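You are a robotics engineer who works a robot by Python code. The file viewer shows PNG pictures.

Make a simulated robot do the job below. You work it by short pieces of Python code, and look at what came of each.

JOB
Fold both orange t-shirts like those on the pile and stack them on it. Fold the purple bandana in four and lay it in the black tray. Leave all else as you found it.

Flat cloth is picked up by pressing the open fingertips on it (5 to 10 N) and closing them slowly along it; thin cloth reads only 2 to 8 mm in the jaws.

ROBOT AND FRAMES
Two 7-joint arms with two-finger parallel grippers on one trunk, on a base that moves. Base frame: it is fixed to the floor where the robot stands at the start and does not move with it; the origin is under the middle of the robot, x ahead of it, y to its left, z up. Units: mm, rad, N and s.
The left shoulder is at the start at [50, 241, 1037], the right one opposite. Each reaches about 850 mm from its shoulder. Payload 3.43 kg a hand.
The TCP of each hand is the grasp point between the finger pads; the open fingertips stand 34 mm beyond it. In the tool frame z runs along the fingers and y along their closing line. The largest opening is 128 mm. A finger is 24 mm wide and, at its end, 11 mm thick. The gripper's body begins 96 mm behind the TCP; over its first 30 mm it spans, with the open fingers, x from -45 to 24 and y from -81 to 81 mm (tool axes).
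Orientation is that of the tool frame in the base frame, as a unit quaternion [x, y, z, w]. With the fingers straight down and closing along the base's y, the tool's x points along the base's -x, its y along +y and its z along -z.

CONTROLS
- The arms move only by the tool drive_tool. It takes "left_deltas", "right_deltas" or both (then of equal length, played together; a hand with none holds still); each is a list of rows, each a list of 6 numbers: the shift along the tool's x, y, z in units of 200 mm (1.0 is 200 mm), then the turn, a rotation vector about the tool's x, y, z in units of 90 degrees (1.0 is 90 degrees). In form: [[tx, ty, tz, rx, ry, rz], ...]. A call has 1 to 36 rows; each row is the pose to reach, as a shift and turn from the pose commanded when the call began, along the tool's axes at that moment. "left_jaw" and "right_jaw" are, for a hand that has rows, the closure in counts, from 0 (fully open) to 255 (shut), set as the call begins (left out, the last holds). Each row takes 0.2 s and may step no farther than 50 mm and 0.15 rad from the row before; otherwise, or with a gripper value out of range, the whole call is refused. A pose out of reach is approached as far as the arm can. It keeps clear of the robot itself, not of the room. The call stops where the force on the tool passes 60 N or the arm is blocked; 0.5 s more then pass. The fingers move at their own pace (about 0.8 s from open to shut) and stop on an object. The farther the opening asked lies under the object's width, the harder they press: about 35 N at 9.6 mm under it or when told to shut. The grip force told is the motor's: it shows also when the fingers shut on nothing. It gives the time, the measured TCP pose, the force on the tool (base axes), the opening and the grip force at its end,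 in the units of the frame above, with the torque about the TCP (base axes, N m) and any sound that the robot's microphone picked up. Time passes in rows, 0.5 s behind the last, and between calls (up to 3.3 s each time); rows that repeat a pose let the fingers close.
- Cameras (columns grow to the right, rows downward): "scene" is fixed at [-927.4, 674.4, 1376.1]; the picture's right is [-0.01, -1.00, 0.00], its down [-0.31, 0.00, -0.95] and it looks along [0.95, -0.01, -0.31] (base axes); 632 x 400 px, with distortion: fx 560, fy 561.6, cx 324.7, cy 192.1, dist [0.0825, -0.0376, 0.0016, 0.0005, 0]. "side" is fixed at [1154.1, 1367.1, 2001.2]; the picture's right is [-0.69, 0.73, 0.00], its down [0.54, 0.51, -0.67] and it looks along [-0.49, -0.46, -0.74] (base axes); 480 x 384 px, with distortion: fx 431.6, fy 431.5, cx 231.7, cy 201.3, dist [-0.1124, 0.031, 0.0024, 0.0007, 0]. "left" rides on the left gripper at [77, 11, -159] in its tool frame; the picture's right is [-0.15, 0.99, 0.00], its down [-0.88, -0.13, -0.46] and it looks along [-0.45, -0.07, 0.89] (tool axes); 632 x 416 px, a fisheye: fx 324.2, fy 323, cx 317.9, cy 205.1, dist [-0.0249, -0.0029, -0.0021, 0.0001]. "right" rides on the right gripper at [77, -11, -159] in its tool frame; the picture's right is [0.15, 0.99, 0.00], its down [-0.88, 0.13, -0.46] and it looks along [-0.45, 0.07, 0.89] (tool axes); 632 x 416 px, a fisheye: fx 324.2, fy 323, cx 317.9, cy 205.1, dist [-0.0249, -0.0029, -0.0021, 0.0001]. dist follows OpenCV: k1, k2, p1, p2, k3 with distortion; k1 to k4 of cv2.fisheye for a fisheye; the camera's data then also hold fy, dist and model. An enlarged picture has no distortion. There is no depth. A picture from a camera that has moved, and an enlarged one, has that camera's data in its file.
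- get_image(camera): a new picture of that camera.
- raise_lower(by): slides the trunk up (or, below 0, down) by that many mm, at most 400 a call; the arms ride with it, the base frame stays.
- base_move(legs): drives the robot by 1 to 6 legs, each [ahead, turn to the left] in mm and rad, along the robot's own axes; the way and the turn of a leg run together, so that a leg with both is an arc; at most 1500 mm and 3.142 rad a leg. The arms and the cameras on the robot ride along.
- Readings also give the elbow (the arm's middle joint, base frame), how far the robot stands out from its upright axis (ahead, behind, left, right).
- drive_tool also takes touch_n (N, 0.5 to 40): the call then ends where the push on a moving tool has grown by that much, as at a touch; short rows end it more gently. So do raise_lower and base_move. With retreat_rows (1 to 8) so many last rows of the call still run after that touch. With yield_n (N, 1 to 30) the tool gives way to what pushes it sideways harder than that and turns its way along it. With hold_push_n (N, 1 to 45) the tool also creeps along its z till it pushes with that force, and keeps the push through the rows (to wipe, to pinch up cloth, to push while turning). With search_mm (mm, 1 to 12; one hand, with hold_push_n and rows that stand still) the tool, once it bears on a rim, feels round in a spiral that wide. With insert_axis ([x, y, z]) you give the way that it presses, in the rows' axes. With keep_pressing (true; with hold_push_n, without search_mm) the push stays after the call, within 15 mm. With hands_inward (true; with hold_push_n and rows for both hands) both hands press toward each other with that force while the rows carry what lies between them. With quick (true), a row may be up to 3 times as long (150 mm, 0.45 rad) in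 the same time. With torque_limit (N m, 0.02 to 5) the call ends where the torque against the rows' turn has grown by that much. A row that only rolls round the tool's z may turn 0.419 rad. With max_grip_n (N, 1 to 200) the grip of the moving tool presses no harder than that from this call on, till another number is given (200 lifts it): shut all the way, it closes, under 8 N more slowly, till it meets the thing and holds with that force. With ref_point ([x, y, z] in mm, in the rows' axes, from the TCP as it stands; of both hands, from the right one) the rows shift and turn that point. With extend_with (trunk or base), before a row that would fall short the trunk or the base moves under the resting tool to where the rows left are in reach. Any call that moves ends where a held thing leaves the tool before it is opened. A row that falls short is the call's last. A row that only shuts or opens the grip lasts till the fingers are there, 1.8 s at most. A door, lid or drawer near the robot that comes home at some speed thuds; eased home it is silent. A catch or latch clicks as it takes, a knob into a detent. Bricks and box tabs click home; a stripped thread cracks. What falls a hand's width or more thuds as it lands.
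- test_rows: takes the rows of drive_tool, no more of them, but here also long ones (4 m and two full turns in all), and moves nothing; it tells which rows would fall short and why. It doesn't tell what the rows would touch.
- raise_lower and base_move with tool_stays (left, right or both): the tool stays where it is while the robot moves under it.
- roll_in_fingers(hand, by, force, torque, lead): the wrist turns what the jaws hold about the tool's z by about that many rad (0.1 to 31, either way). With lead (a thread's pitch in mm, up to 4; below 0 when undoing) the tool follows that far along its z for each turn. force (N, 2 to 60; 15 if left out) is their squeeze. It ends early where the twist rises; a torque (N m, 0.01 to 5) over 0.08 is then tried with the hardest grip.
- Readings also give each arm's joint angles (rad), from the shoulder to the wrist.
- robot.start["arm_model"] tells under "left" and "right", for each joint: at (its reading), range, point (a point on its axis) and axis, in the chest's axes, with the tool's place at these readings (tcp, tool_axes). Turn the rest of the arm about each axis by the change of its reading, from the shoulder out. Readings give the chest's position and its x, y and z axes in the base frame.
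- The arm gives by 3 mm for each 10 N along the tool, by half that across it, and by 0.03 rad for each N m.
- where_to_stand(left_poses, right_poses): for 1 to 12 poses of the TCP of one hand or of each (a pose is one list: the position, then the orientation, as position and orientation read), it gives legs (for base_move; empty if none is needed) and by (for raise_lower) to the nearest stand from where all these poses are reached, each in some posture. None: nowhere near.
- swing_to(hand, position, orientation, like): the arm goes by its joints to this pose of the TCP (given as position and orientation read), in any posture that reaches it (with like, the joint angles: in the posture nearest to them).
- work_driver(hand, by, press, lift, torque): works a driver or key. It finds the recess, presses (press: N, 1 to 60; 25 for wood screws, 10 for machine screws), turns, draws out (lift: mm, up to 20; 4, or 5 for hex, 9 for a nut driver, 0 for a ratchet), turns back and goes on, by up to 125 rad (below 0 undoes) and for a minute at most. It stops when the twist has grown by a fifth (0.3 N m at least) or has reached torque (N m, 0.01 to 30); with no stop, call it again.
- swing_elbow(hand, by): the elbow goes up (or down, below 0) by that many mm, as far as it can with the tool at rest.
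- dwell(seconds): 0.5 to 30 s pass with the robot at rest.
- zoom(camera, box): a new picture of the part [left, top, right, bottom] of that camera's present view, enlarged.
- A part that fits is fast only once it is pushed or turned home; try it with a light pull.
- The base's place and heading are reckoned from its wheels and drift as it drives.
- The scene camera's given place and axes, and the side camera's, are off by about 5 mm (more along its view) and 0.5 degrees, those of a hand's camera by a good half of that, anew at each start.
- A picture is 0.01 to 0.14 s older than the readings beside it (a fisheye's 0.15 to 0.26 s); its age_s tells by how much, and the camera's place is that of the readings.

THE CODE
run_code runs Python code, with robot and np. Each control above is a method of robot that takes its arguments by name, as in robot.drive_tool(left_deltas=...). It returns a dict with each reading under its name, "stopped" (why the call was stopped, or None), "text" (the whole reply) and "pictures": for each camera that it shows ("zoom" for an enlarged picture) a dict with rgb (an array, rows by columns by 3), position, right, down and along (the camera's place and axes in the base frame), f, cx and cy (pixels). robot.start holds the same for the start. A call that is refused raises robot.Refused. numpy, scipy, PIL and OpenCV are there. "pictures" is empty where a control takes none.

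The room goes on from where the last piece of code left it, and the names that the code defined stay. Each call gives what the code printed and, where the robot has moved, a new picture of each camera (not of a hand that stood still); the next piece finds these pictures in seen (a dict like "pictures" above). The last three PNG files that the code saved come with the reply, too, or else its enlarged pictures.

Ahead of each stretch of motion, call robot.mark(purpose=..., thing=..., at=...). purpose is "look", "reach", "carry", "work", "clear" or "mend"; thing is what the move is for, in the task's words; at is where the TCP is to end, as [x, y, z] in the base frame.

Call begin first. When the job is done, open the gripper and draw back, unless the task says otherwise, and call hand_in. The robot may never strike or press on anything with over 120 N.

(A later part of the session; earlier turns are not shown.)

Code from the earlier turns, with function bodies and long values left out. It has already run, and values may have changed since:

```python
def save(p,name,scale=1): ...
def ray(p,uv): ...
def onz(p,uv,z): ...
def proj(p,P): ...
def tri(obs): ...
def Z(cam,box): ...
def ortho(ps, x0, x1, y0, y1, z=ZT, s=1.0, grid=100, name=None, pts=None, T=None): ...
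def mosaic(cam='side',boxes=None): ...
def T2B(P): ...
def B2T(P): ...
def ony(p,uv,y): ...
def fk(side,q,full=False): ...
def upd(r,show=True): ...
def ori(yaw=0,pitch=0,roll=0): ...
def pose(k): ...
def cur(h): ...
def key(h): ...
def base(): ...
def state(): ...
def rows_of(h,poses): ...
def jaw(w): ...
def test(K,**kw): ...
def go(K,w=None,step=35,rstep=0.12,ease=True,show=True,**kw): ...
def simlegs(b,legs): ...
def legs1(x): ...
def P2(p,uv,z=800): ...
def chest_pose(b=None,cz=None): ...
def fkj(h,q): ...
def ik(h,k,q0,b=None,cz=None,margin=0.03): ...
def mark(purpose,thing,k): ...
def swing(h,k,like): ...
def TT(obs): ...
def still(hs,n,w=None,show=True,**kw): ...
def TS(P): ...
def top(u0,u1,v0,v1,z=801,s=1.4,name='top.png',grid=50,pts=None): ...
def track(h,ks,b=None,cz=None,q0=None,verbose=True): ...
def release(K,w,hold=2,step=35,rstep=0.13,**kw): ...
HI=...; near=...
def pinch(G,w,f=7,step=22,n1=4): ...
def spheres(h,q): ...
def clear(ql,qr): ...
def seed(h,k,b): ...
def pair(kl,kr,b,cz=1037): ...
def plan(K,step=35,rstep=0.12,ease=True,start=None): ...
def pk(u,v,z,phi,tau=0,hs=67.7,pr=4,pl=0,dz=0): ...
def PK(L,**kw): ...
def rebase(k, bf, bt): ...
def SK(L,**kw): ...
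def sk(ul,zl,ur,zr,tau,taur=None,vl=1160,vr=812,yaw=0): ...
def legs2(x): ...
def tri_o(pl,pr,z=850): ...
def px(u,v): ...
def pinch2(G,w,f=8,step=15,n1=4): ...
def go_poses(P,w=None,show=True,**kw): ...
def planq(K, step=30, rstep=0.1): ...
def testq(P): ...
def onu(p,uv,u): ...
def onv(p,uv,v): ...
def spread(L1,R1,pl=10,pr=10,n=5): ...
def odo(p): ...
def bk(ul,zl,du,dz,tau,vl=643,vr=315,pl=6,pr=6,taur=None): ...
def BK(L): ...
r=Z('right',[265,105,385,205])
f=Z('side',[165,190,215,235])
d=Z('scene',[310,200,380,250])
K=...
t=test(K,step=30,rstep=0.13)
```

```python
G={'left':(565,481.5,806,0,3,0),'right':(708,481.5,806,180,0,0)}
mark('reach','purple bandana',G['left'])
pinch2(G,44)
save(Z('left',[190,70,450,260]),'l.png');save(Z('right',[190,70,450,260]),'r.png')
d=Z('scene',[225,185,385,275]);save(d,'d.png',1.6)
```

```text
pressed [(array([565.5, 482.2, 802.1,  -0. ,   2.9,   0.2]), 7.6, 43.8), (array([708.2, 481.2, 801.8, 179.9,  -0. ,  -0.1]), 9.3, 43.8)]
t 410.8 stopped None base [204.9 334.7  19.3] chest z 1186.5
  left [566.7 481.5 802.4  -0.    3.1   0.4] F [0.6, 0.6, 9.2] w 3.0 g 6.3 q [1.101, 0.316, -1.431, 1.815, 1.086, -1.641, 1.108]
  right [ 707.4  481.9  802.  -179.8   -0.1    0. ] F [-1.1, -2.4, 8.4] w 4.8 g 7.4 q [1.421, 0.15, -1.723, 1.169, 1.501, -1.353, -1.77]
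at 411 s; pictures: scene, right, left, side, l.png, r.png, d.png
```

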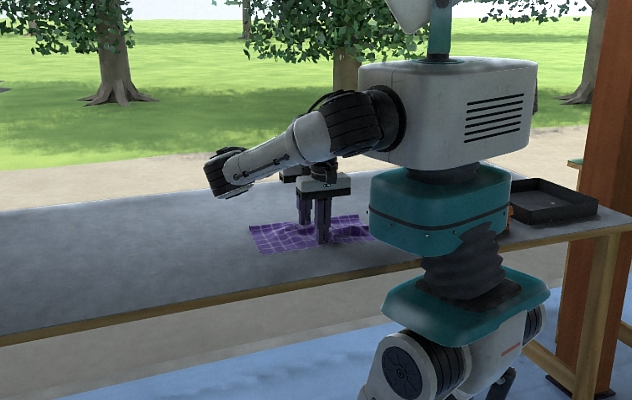

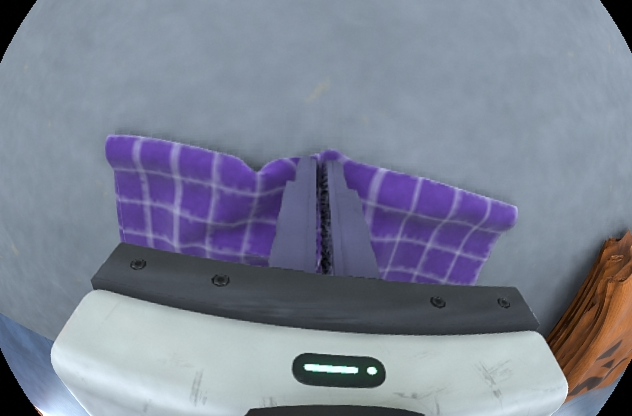

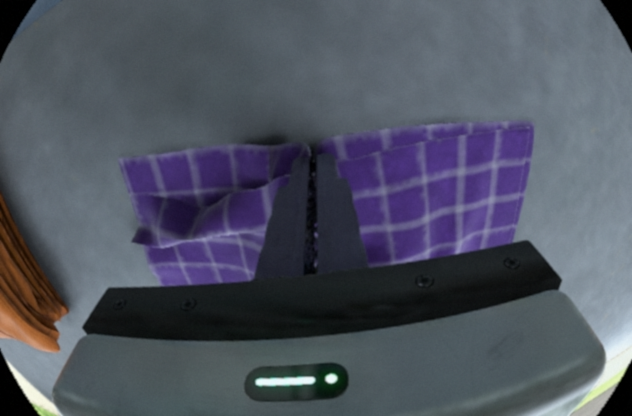

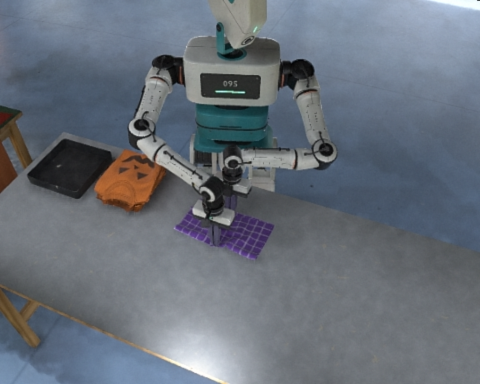

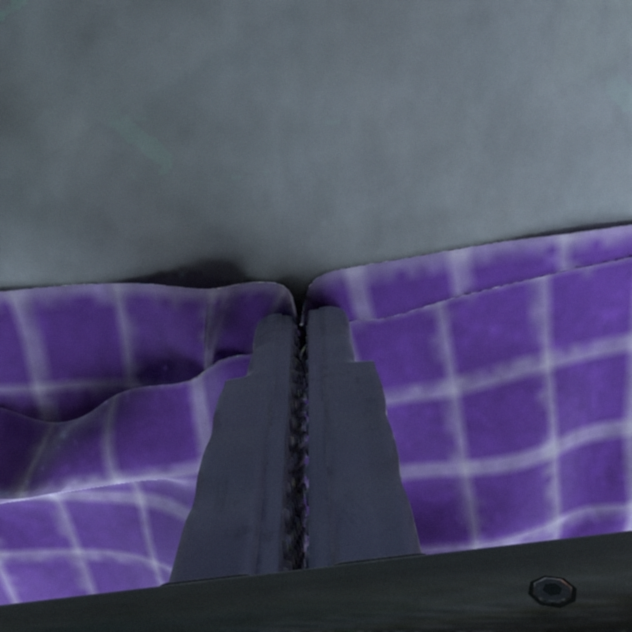

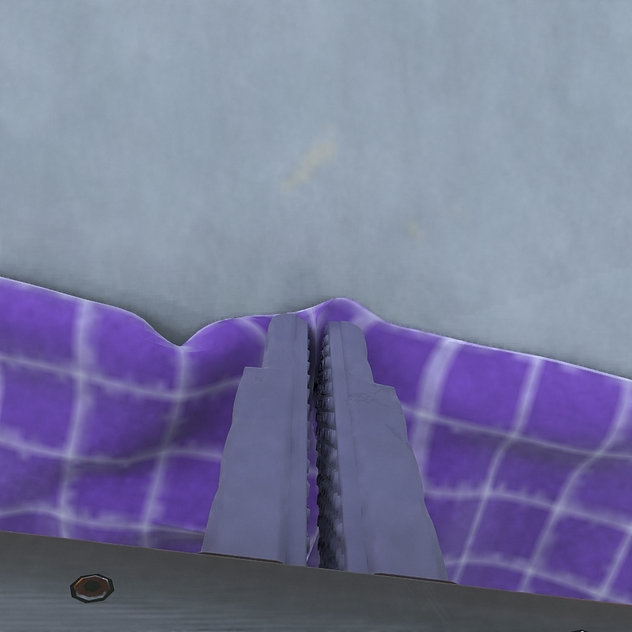

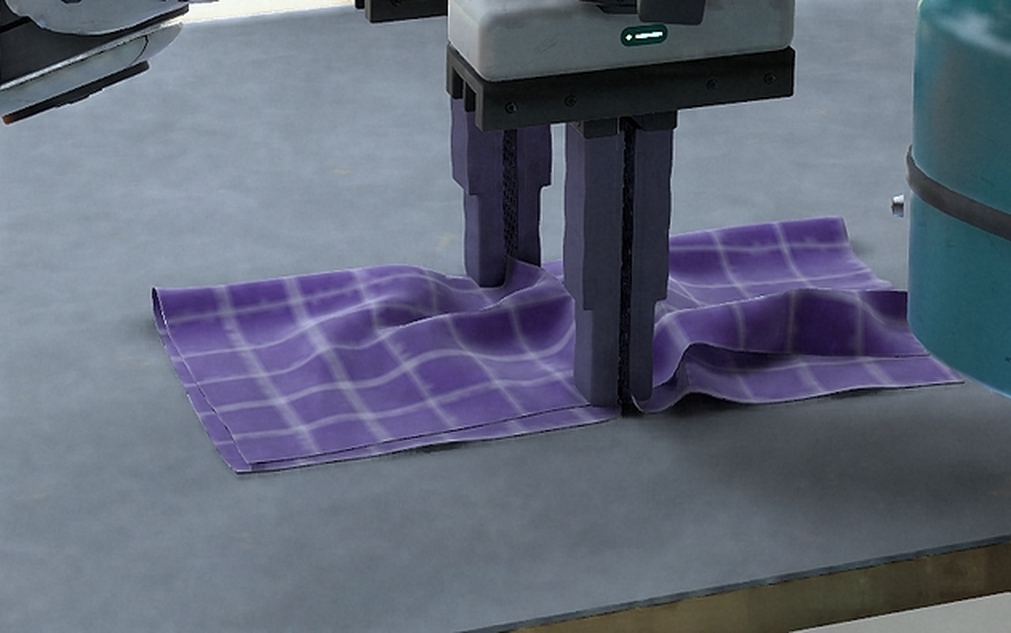

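```python
K={'left':[(565,481.5,900,0,3,0),(565,481.5,1010,0,3,0)],'right':[(708,481.5,900,180,0,0),(708,481.5,1010,180,0,0)]}
t=test(K,step=25)
if 'every row' in t['text']:
    mark('work','purple bandana',K['left'][-1])
    still(('left','right'),2,w=0,max_grip_n=30,show=False)
    go(K,step=25)
    save(Z('left',[190,40,450,260]),'l.png')
    d=Z('scene',[255,120,385,260]);save(d,'d.png',1.6)
    b=Z('side',[170,165,260,245]);save(b,'b.png',1.6)
```

```text
10 rows: every row is in reach
t 414.3 stopped None base [204.9 334.7  19.3] chest z 1187.2
  left [ 565.8  482.2 1005.8   -0.4    2.9    0.2] F [2.2, 1.5, -0.6] w 2.1 g 34.8 q [1.658, 0.316, -1.379, 1.848, 1.663, -1.742, 1.204]
  right [ 707.6  481.5 1005.7  179.9    0.5   -0.1] F [-1.7, -1.2, 0.4] w 1.8 g 34.6 q [1.742, 0.171, -1.548, 1.201, 1.717, -1.679, -1.765]
at 417 s; pictures: scene, right, left, side, l.png, d.png, b.png
```

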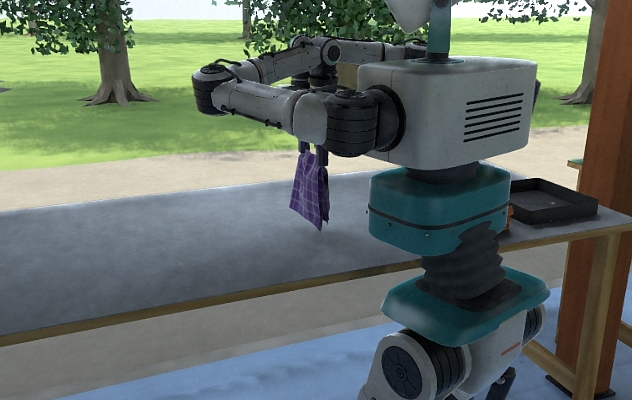

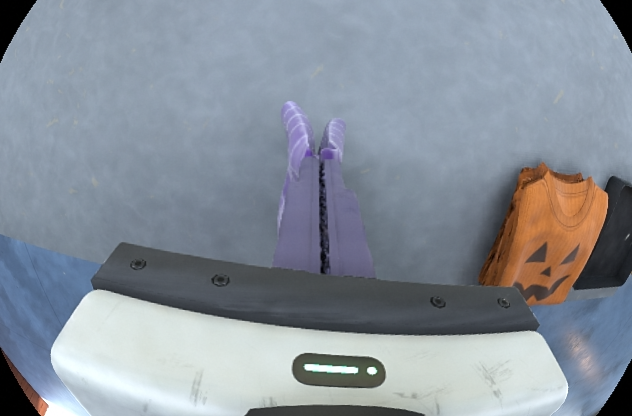

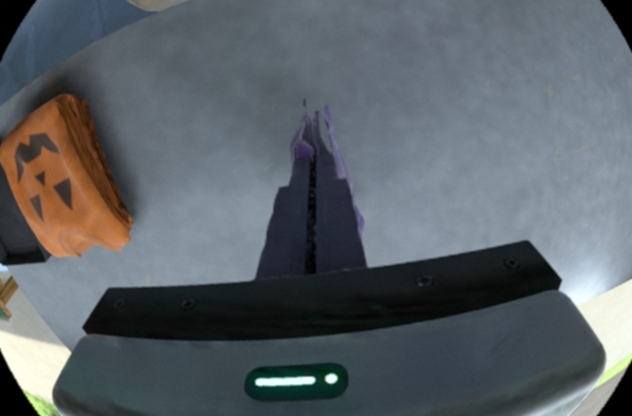

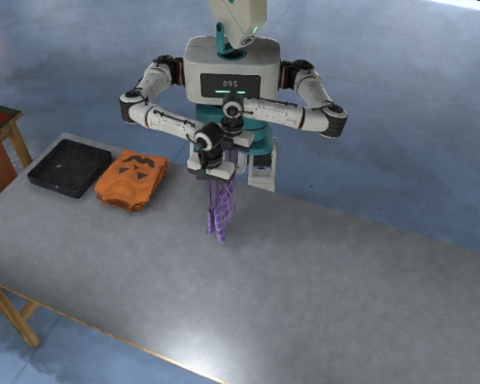

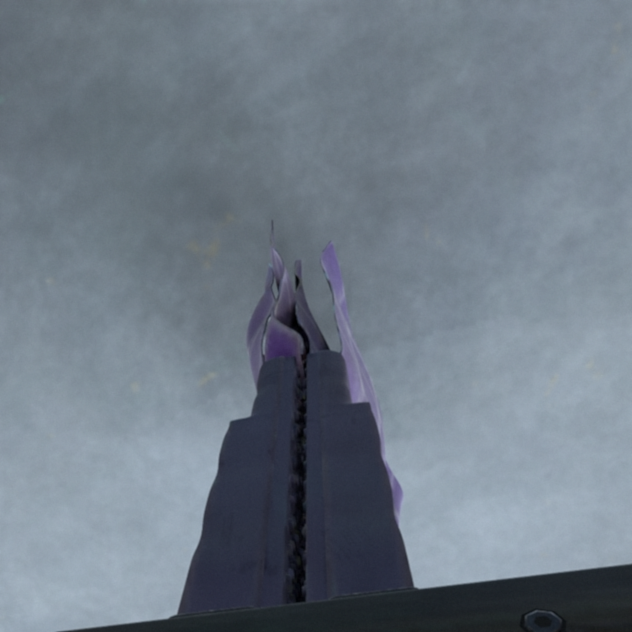

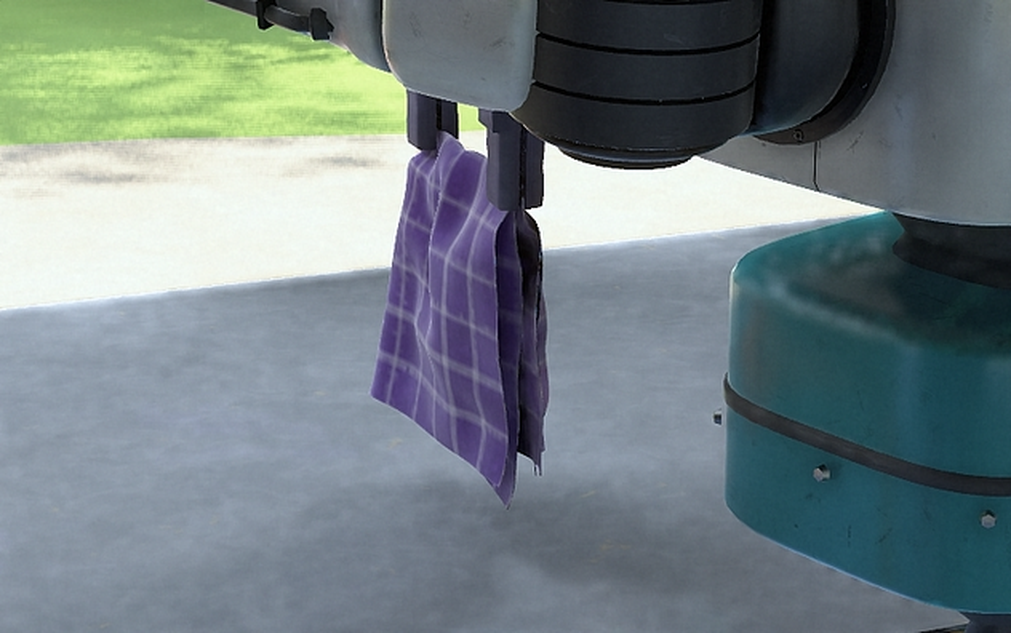

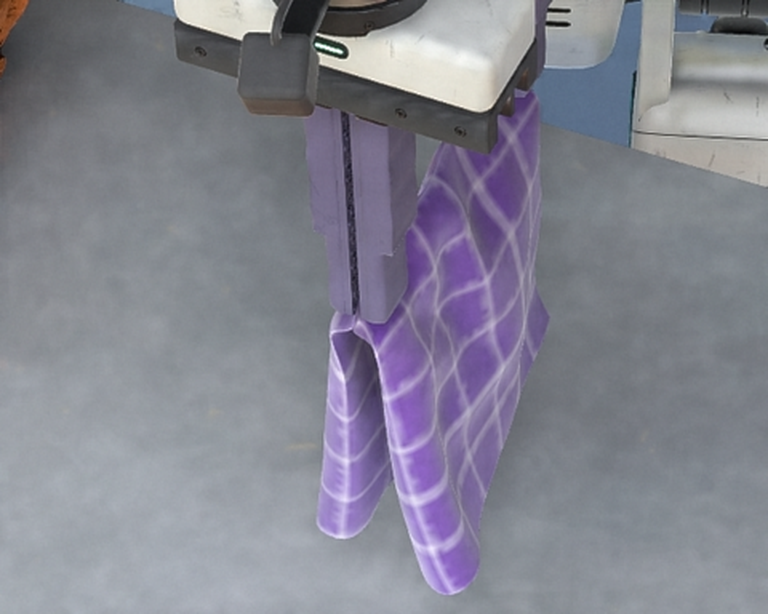

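```python
top(400,800,-420,230,z=845,s=1.4);
ps=odo(robot.get_image(camera='side')['pictures']['side']);pc=odo(robot.get_image(camera='scene')['pictures']['scene'])
print('post',P2(ps,(17,176),0),P2(ps,(0,191),0),P2(pc,(552,380),0),P2(pc,(590,398),0))
print('nb table',P2(ps,(21,111),750),P2(ps,(24,144),0))
save(Z('side',[0,80,170,230]),'b.png',1.6)
legs=[[-330,0],[0,np.radians(-44)],[240,np.radians(-6)]]
bt=simlegs(base(),legs)[-1];print(bt)
for k in [(690,-218,1040,90,10),(690,-218,975,90,35),(600,-218,900,90,40),(520,-218,825,90,35),(490,-218,900,90,30)]:
    kl,kr=pk(*k,hs=71,pr=0,pl=3);r=pair(kl,kr,bt,1187);print(k,r[:3],np.round(r[3],2),np.round(r[4],2))
```

```text
post [  170.21282115 -1269.2601487      0.        ] [  327.63433195 -1280.34554131     0.        ] [ 756.6667934  -536.62895825    0.        ] [ 626.68543042 -590.79562317    0.        ]
nb table [ 295.47837016 -782.32602152  750.        ] [ -118.74119056 -1458.57973798     0.        ]
[105.72049178 114.17259647 -30.721067  ]
(690, -218, 1040, 90, 10) (0.0, 26.0, array([34., 87.])) [ 1.89  0.06 -1.83  0.78  1.81 -1.53 -0.34] [ 1.77 -0.2  -1.76  0.13  1.86 -1.47 -1.77]
(690, -218, 975, 90, 35) (0.0, 0.0, array([ 38., 112.])) [ 1.88  0.1  -2.    1.33  1.35 -1.33  0.25] [ 1.71  0.33 -1.8   1.12  1.59 -0.88 -1.26]
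(600, -218, 900, 90, 40) (0.0, 0.0, array([ 37., 104.])) [ 1.76 -0.02 -2.04  1.54  1.14 -1.44  0.65] [ 1.54  0.66 -1.78  1.65  1.1  -0.75 -0.88]
(520, -218, 825, 90, 35) (0.0, 0.0, array([38., 97.])) [ 1.61 -0.13 -2.07  1.55  1.11 -1.44  0.81] [ 1.4   0.81 -1.81  1.82  0.93 -0.76 -0.8 ]
(490, -218, 900, 90, 30) (0.0, 0.0, array([38., 94.])) [ 1.8  -0.1  -1.95  1.66  1.34 -1.47  0.77] [ 1.66  0.88 -1.85  1.95  1.21 -0.92 -0.89]
at 417 s; pictures: top.png, b.png
```

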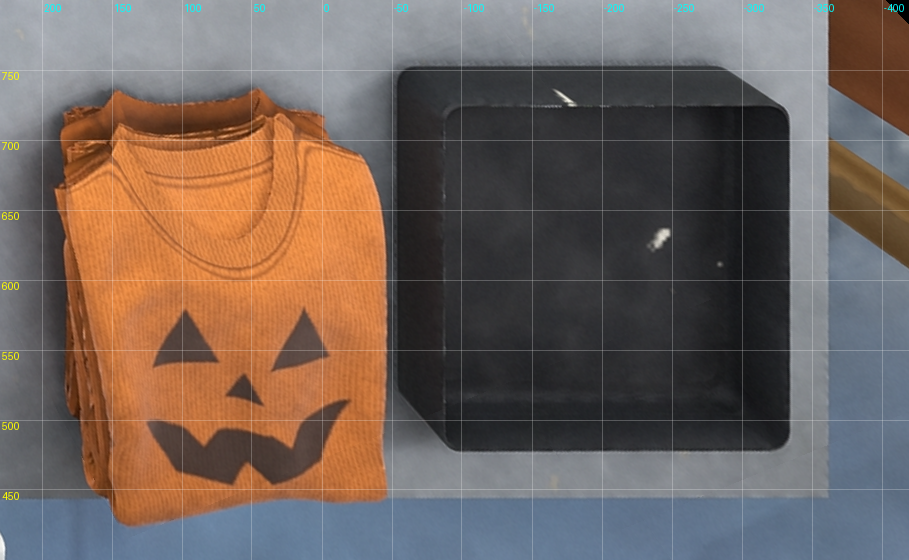

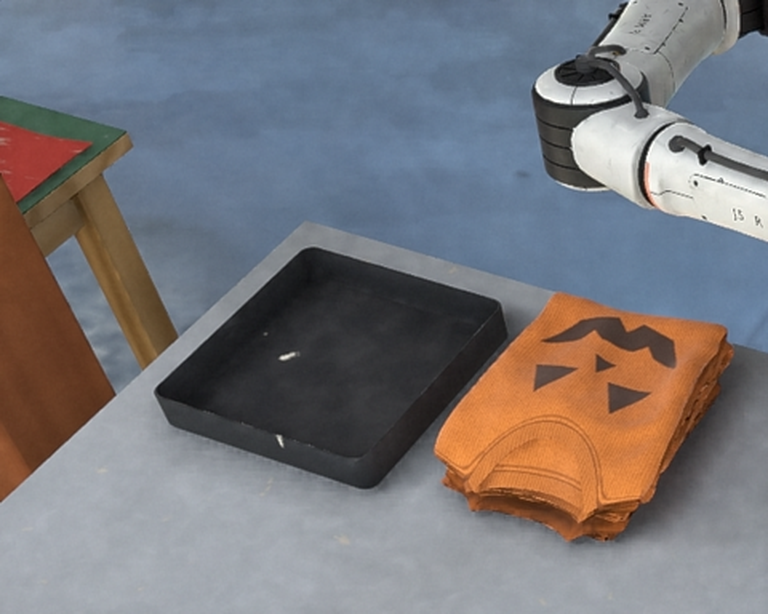

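```python
legs=[[-380,0],[0,float(np.radians(-44))],[300,float(np.radians(-6))]]
tr=simlegs(base(),legs);bt=tr[-1];print(bt)
k=rebase((630,-210,1060,90,15),bt,base());print(np.round(k))
K=PK([k],hs=71,pr=0,pl=3)
print(pair(K['left'][0],K['right'][0],base(),1187)[:3])
for kk in [(700,-210,1000,90,25),(690,-210,975,90,30),(536,-210,830,90,42),(480,-210,900,90,40)]:
    kl,kr=pk(*kk,hs=71,pr=0,pl=3);r=pair(kl,kr,bt,1187);print(kk,r[:3],np.round(r[3],2),np.round(r[4],2))
t=test(K,step=25,rstep=0.08)
if 'every row' in t['text']:
    mark('carry','purple bandana',pk(630,-210,1060,90,15,hs=71,pr=0,pl=3)[1])
    r=go(K,step=25,rstep=0.08)
    if not r['stopped']:
        upd(robot.base_move(legs=legs))
```

```text
[111.61347415  69.76692138 -30.721067  ]
[ 752.  552. 1060.  140.   15.]
(0.0, 0.0, array([ 40., 116.]))
(700, -210, 1000, 90, 25) (0.0, 0.0, array([ 39., 115.])) [ 1.93  0.3  -1.92  1.41  1.51 -1.36  0.07] [ 1.77  0.09 -1.78  0.87  1.74 -1.13 -1.33]
(690, -210, 975, 90, 30) (0.0, 0.0, array([ 38., 132.])) [ 1.9   0.29 -1.96  1.52  1.37 -1.35  0.23] [ 1.74  0.22 -1.81  1.13  1.61 -0.98 -1.17]
(536, -210, 830, 90, 42) (0.0, 0.0, array([36., 98.])) [ 1.59 -0.05 -2.1   1.77  0.96 -1.59  0.95] [ 1.24  0.77 -1.7   1.94  0.6  -0.83 -0.57]
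(480, -210, 900, 90, 40) (0.0, 0.0, array([37., 56.])) [ 1.78 -0.12 -1.98  1.89  1.21 -1.66  1.03] [ 1.46  0.94 -1.75  2.21  0.78 -0.94 -0.58]
11 rows: every row is in reach
t 420.1 stopped None base [204.9 334.7  19.3] chest z 1186.6
  left [ 698.8  597.8 1059.2  -39.8    3.    14.8] F [2.4, -0.3, -1.3] w 2.1 g 34.7 q [1.808, 0.321, -1.484, 1.421, 1.508, -1.731, 0.061]
  right [ 807.8  507.6 1061.9  140.    -0.3  -15.2] F [-2.2, -0.1, -0.3] w 1.8 g 35.4 q [1.808, 0.169, -1.527, 0.983, 1.641, -1.517, -1.283]
t 426.7 stopped None base [108.   66.7 -31.6] chest z 1186.6
  left [ 623.4 -148.  1058.6  -90.6    2.8   14.7] F [1.5, -1.7, 0.2] w 2.1 g 35.1 q [1.808, 0.321, -1.484, 1.422, 1.508, -1.733, 0.059]
  right [ 622.1 -291.1 1061.    89.3   -0.3  -15.2] F [-2.2, 2.1, 0.1] w 1.8 g 35.2 q [1.808, 0.173, -1.527, 0.984, 1.641, -1.515, -1.286]
at 427 s; pictures: scene, right, left, side
```

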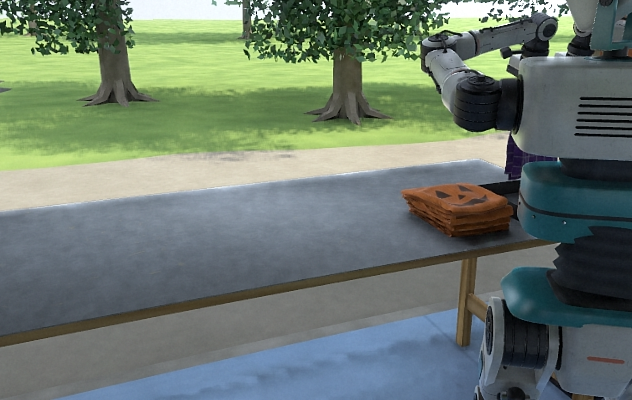

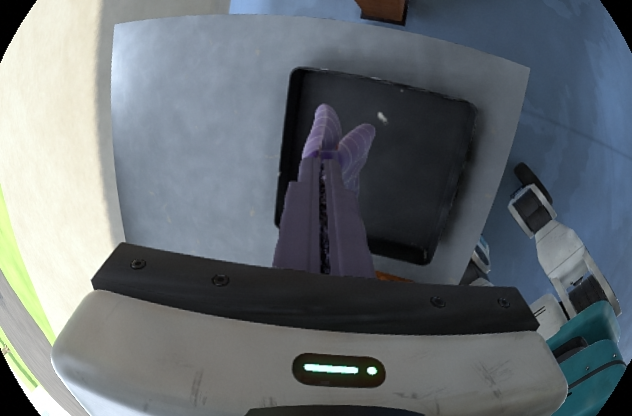

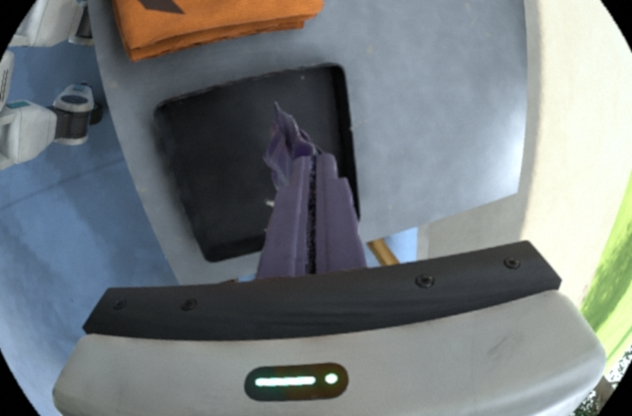

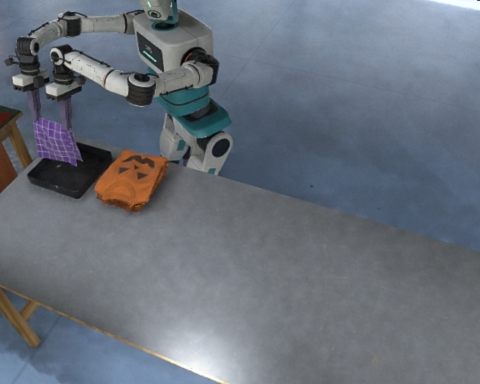

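```python
near('left',600,-210,z=845,R=175,s=2,grid=25);near('right',600,-210,z=845,R=175,s=2,grid=25)
b=Z('side',[5,90,125,210]);save(b,'b.png',1.8)
```

```text
at 429 s; pictures: left_o.png, right_o.png, b.png
```

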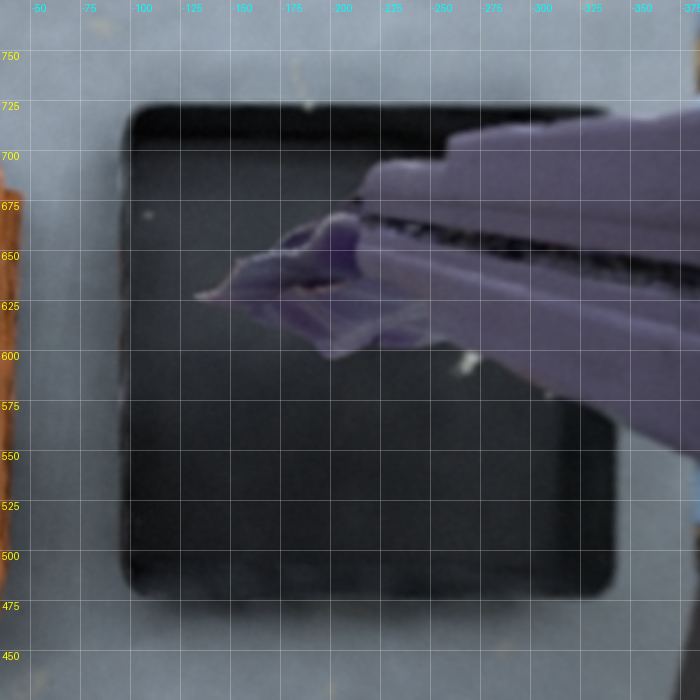

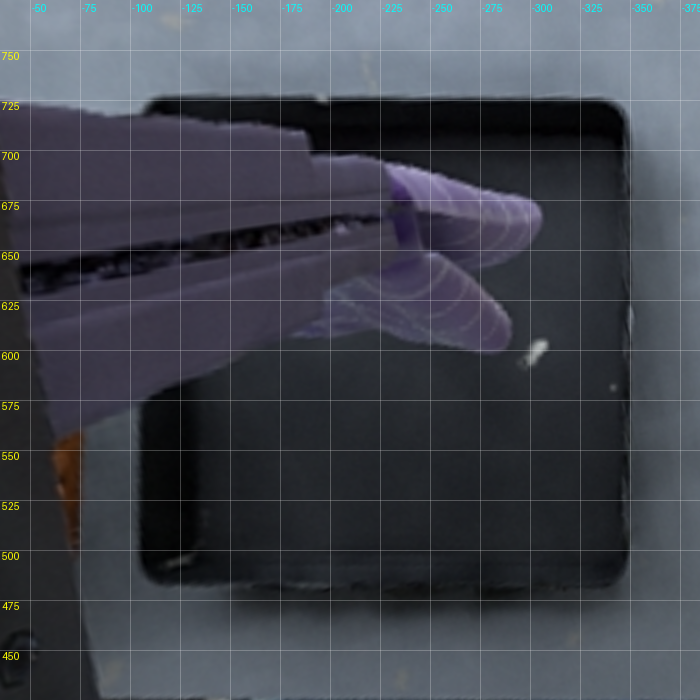

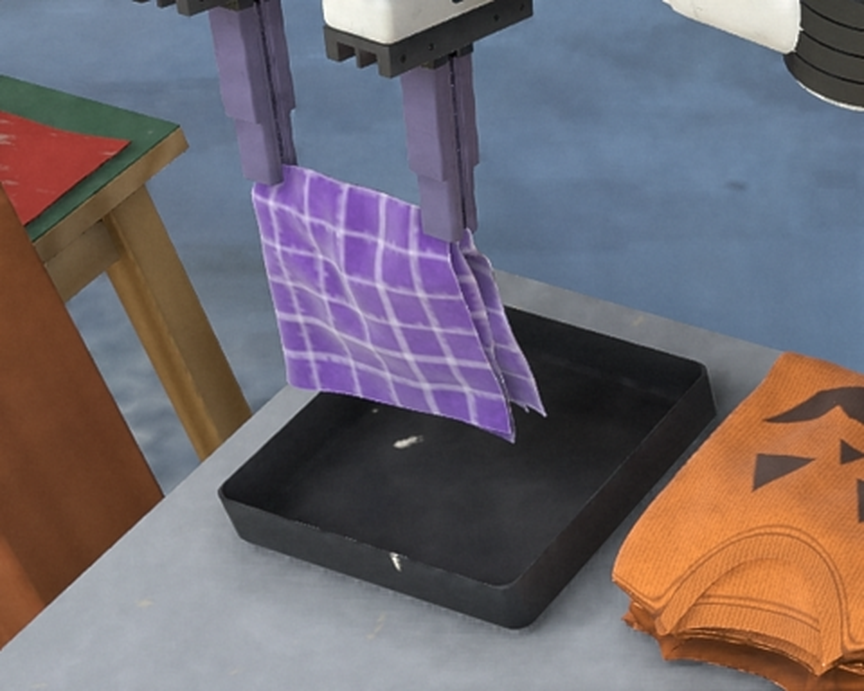

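```python
kw=dict(hs=71.5,pr=0,pl=3)
A=[(705,-224,1040,90,30),(742,-224,1008,90,38),(735,-224,983,90,40),(695,-224,962,90,42),(650,-224,935,90,44),(615,-224,908,90,45)]
B=[(585,-224,883,90,45),(558,-224,856,90,44),(540,-224,832,90,42)]
t=test(PK(A+B,**kw),step=20)
if 'every row' in t['text']:
    K=PK(A,**kw);mark('carry','purple bandana',PK(B,**kw)['right'][-1]);go(K,step=20)
    b=Z('side',[5,105,125,215]);save(b,'b.png',1.8)
    save(Z('right',[130,60,430,290]),'r.png')
```

```text
22 rows: every row is in reach
t 432.5 stopped None base [108.4  66.5 -31.6] chest z 1183.6
  left [ 615.3 -153.4  908.6  -90.2    3.2   44.8] F [2.9, -1.6, 0.3] w 2.1 g 35.0 q [1.583, 0.176, -1.85, 1.747, 0.857, -1.702, 0.627]
  right [ 615.  -295.3  908.1   89.9   -0.   -45. ] F [-1.0, 1.1, 1.5] w 1.8 g 35.0 q [1.459, 0.607, -1.691, 1.724, 0.874, -0.796, -0.709]
at 434 s; pictures: scene, right, left, side, b.png, r.png
```

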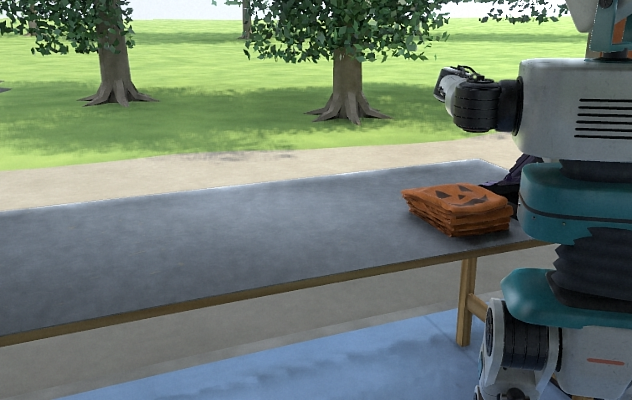

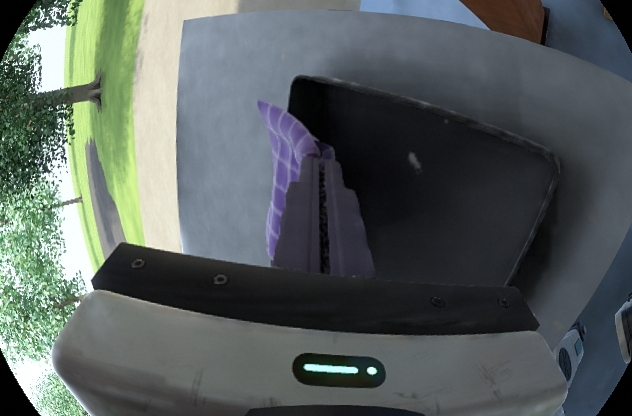

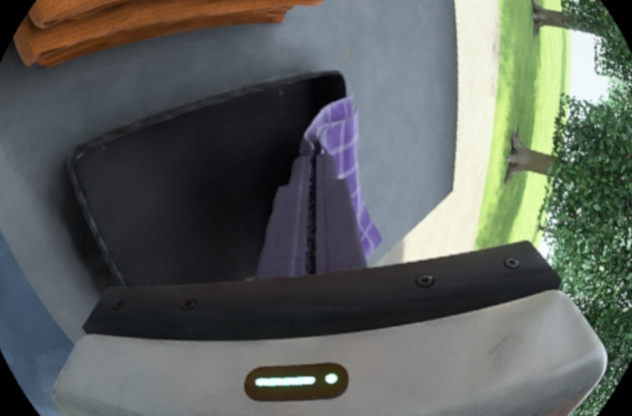

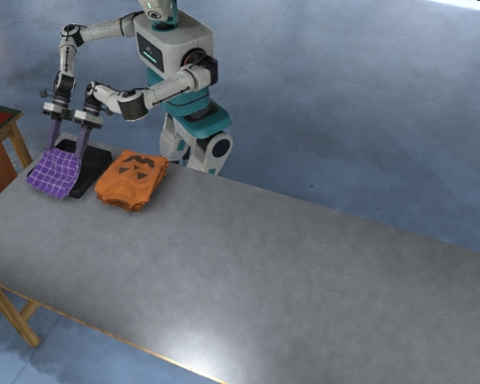

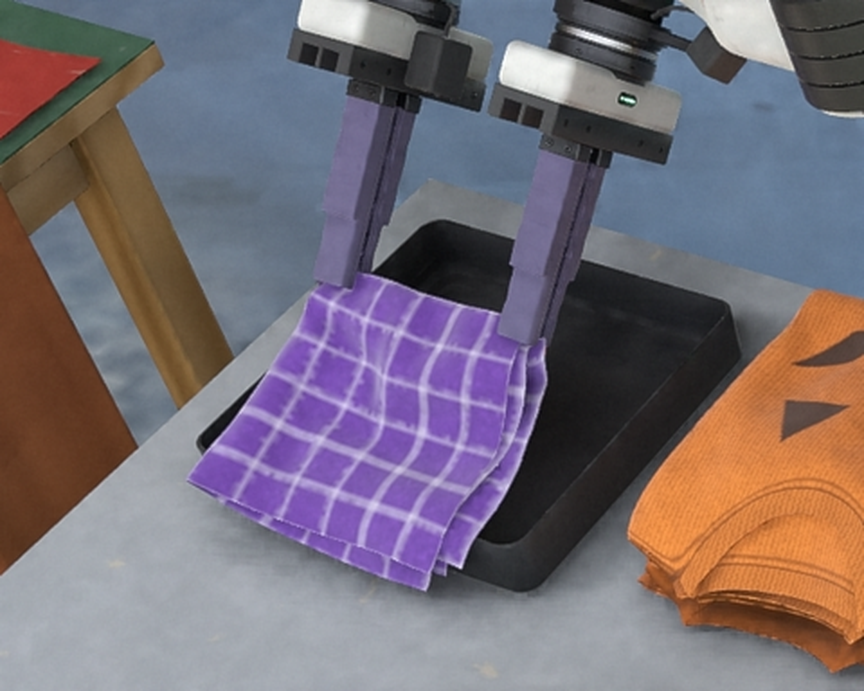

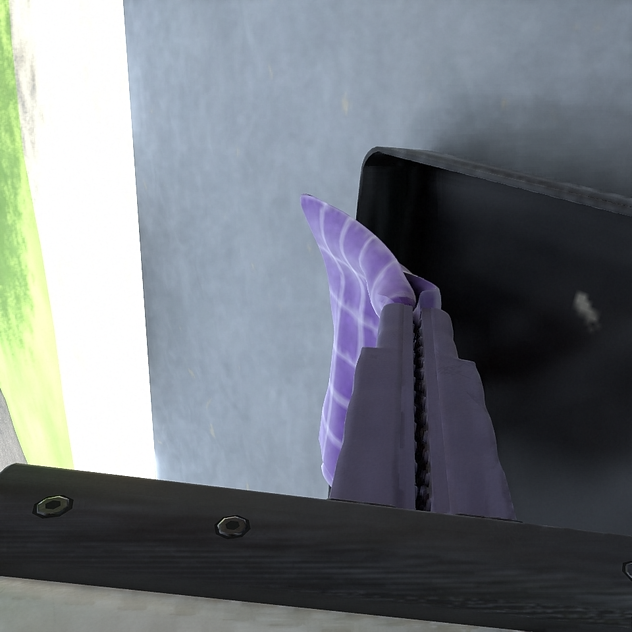

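```python
B=[(582,-224,890,90,45),(552,-224,866,90,44),(538,-224,832,90,42)]
K=PK(B,**kw);t=test(K,step=16)
if 'every row' in t['text']:
    mark('carry','purple bandana',K['right'][-1]);go(K,step=16)
    b=Z('side',[15,115,125,215]);save(b,'b.png',1.8)
    near('left',600,-223,z=808,R=150,s=2,grid=25);near('right',600,-223,z=808,R=150,s=2,grid=25)
```

```text
9 rows: every row is in reach
t 440.8 stopped None base [108.4  66.5 -31.6] chest z 1187.3
  left [ 538.3 -151.8  831.4  -90.1    2.9   42.2] F [3.3, -1.8, 0.7] w 2.1 g 34.8 q [1.414, 0.037, -1.93, 1.74, 0.789, -1.738, 0.815]
  right [ 538.  -295.2  831.7   90.4    0.1  -42.4] F [-2.1, 0.8, 1.4] w 1.8 g 35.1 q [1.286, 0.761, -1.738, 1.897, 0.634, -0.768, -0.597]
at 441 s; pictures: scene, right, left, side, b.png, left_o.png, right_o.png
```

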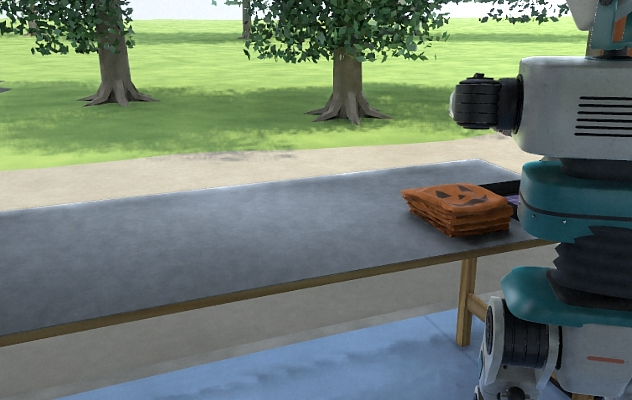

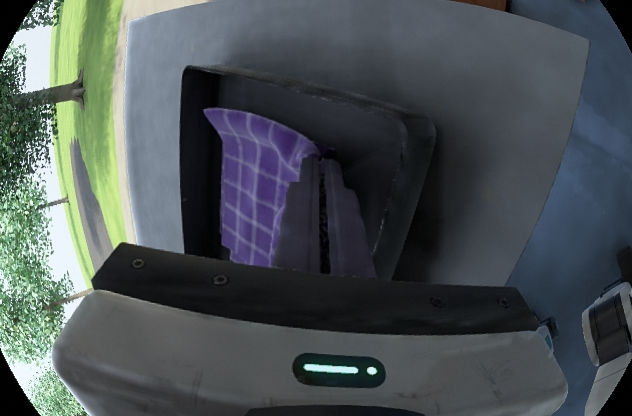

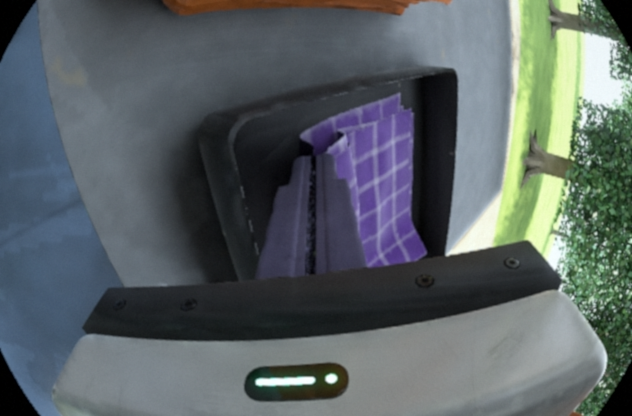

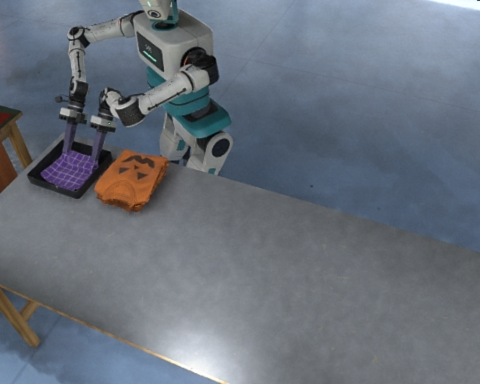

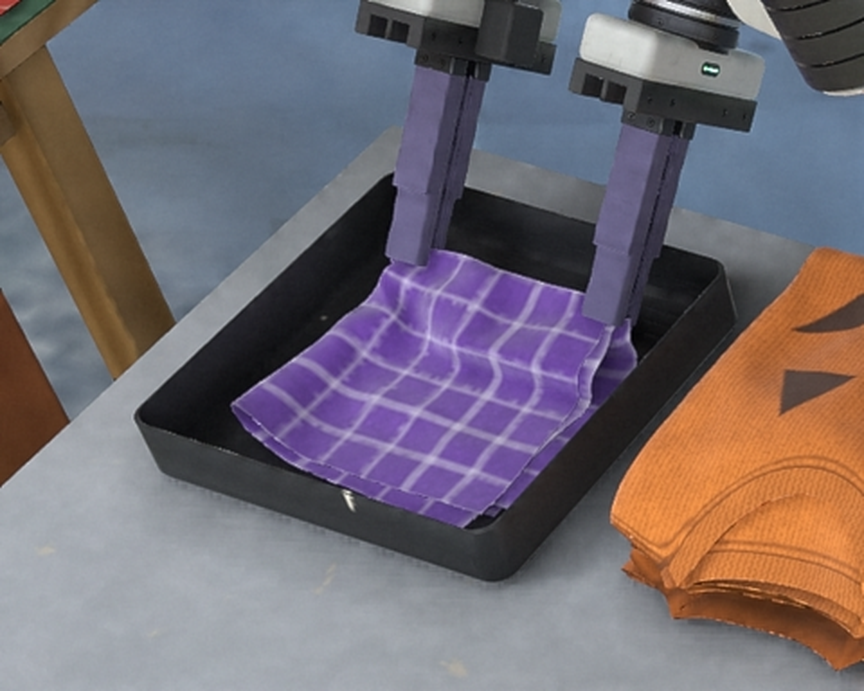

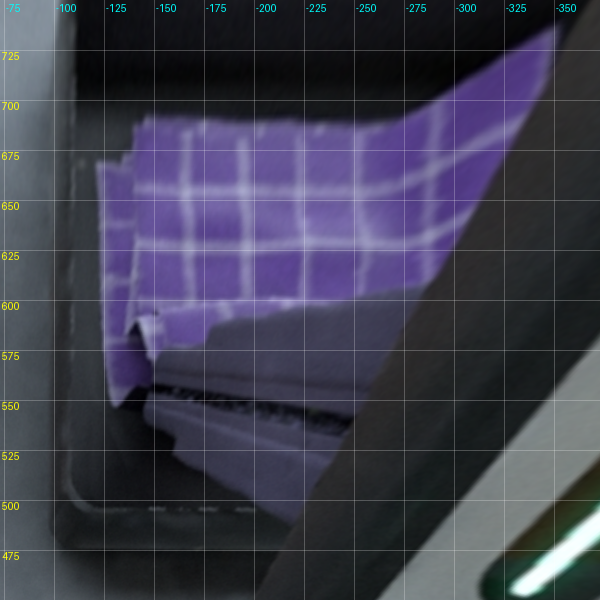

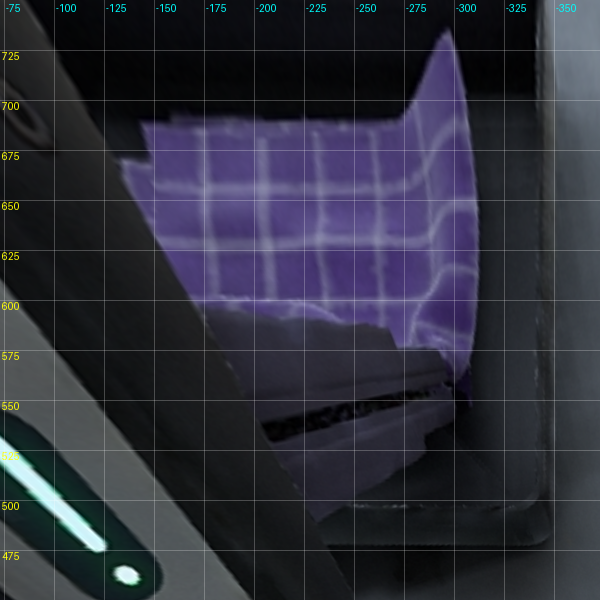

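```python
K=PK([(523,-224,850,90,42),(500,-224,885,90,38),(485,-224,950,90,25)],**kw)
t=test(K,step=22)
if 'every row' in t['text']:
    mark('clear','purple bandana',K['right'][-1]);release(K,15,hold=3,step=22)
    b=Z('side',[15,115,125,215]);save(b,'b.png',1.8)
    save(HI('left'),'l.png',1.5);save(HI('right'),'r.png',1.5)
```

```text
8 rows: every row is in reach
t 443.9 stopped None base [108.4  66.5 -31.6] chest z 1184.9
  left [ 484.9 -152.9  950.1  -89.8    2.8   25.2] F [1.1, 0.6, 0.7] w 15.0 g 0.0 q [1.669, 0.12, -1.628, 1.857, 1.288, -1.752, 0.707]
  right [ 485.9 -295.7  950.5   89.9    0.   -24.7] F [-0.7, -0.5, 0.2] w 14.7 g 0.1 q [1.677, 0.766, -1.662, 1.969, 1.36, -1.189, -0.864]
at 444 s; pictures: scene, right, left, side, b.png, l.png, r.png
```

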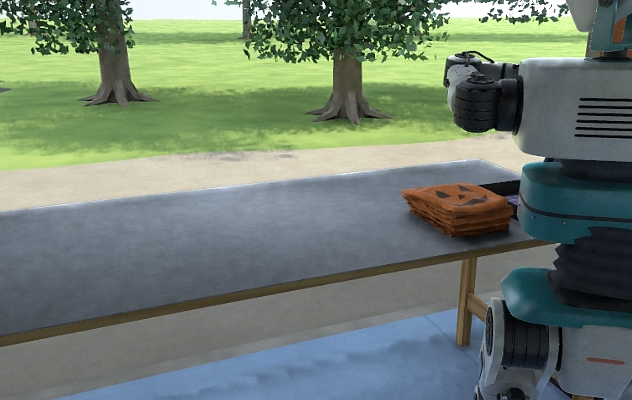

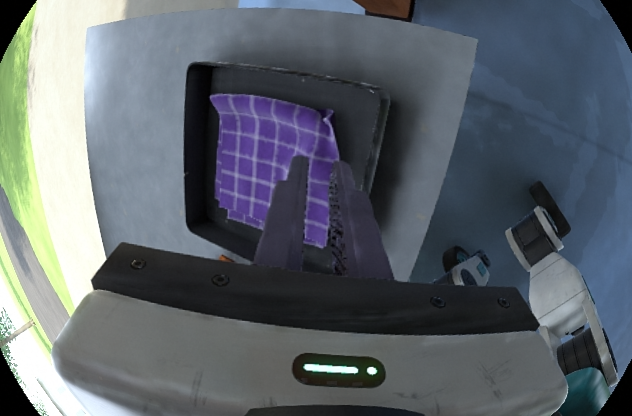

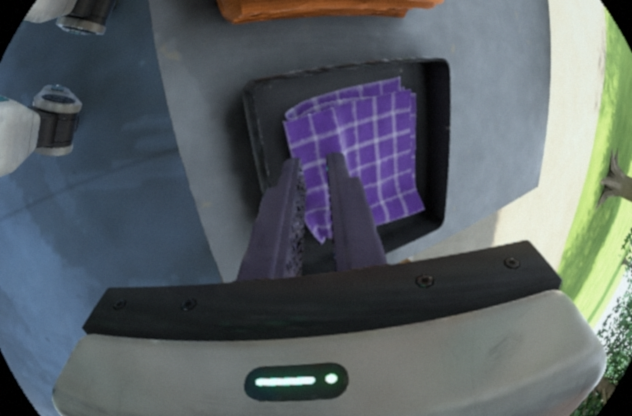

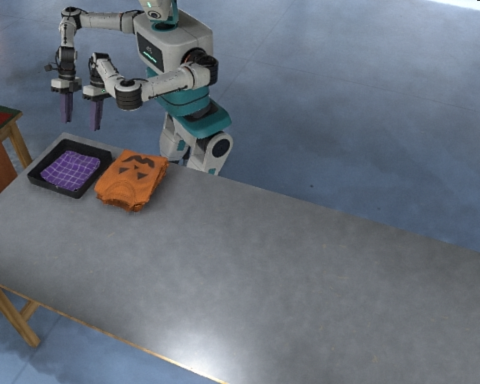

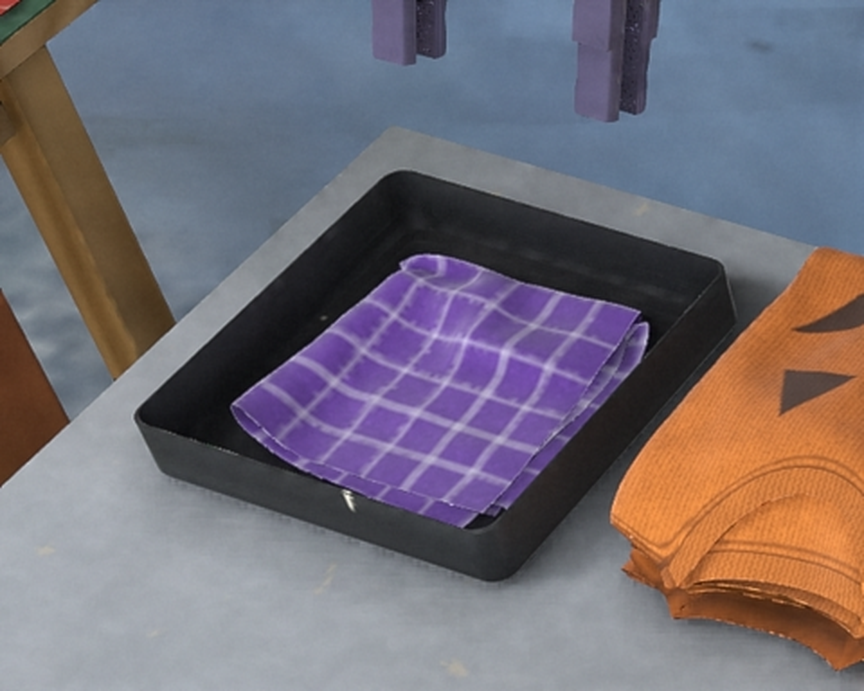

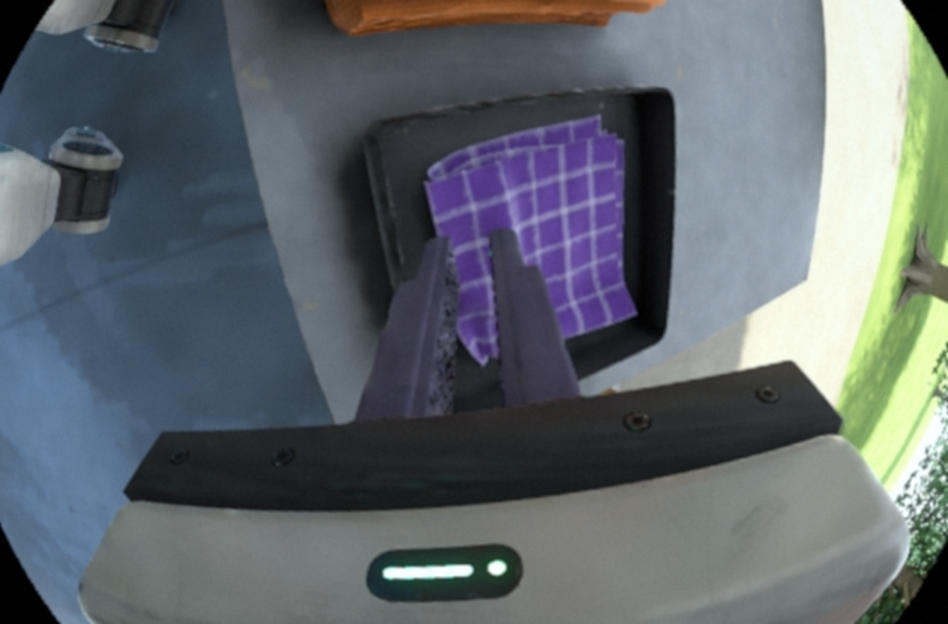

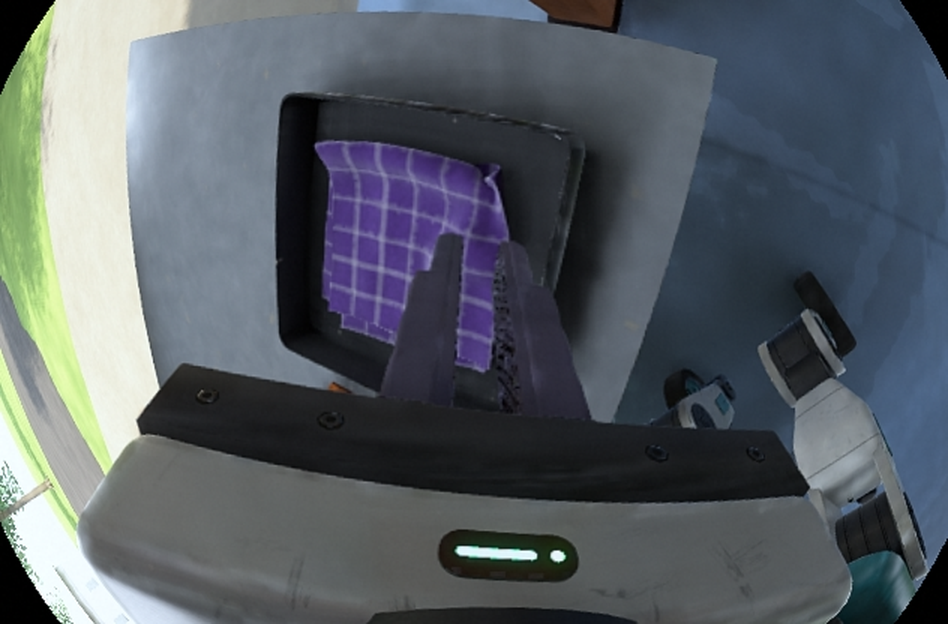

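```python
pl_=HI('left');pr_=HI('right')
for n,l,r in [('far right',(637,316),(316,146)),('near right',(484,364),(500,168)),('near left',(425,182),(488,369)),('far left',(617,139),(328,311)),('far left low',(600,116),(341,327))]:
    print(n,TT([(pl_,np.array(l)/1.5),(pr_,np.array(r)/1.5)]))
save(Z('right',[180,55,395,270]),'r.png',1.3)
save(Z('side',[20,125,180,225]),'b.png',2)
save(Z('scene',[390,160,530,250]),'d.png',1.5)
```

```text
far right (array([ 684.9, -307.4,  836.6]), array([1.1, 1.1]))
near right (array([ 535.4, -313. ,  811. ]), array([1.1, 1.1]))
near left (array([ 515. , -148.3,  808.6]), array([1.6, 1.6]))
far left (array([ 685.4, -144.8,  811. ]), array([0.2, 0.2]))
far left low (array([ 677.3, -124.8,  799.9]), array([0.3, 0.3]))
at 444 s; pictures: r.png, b.png, d.png
```

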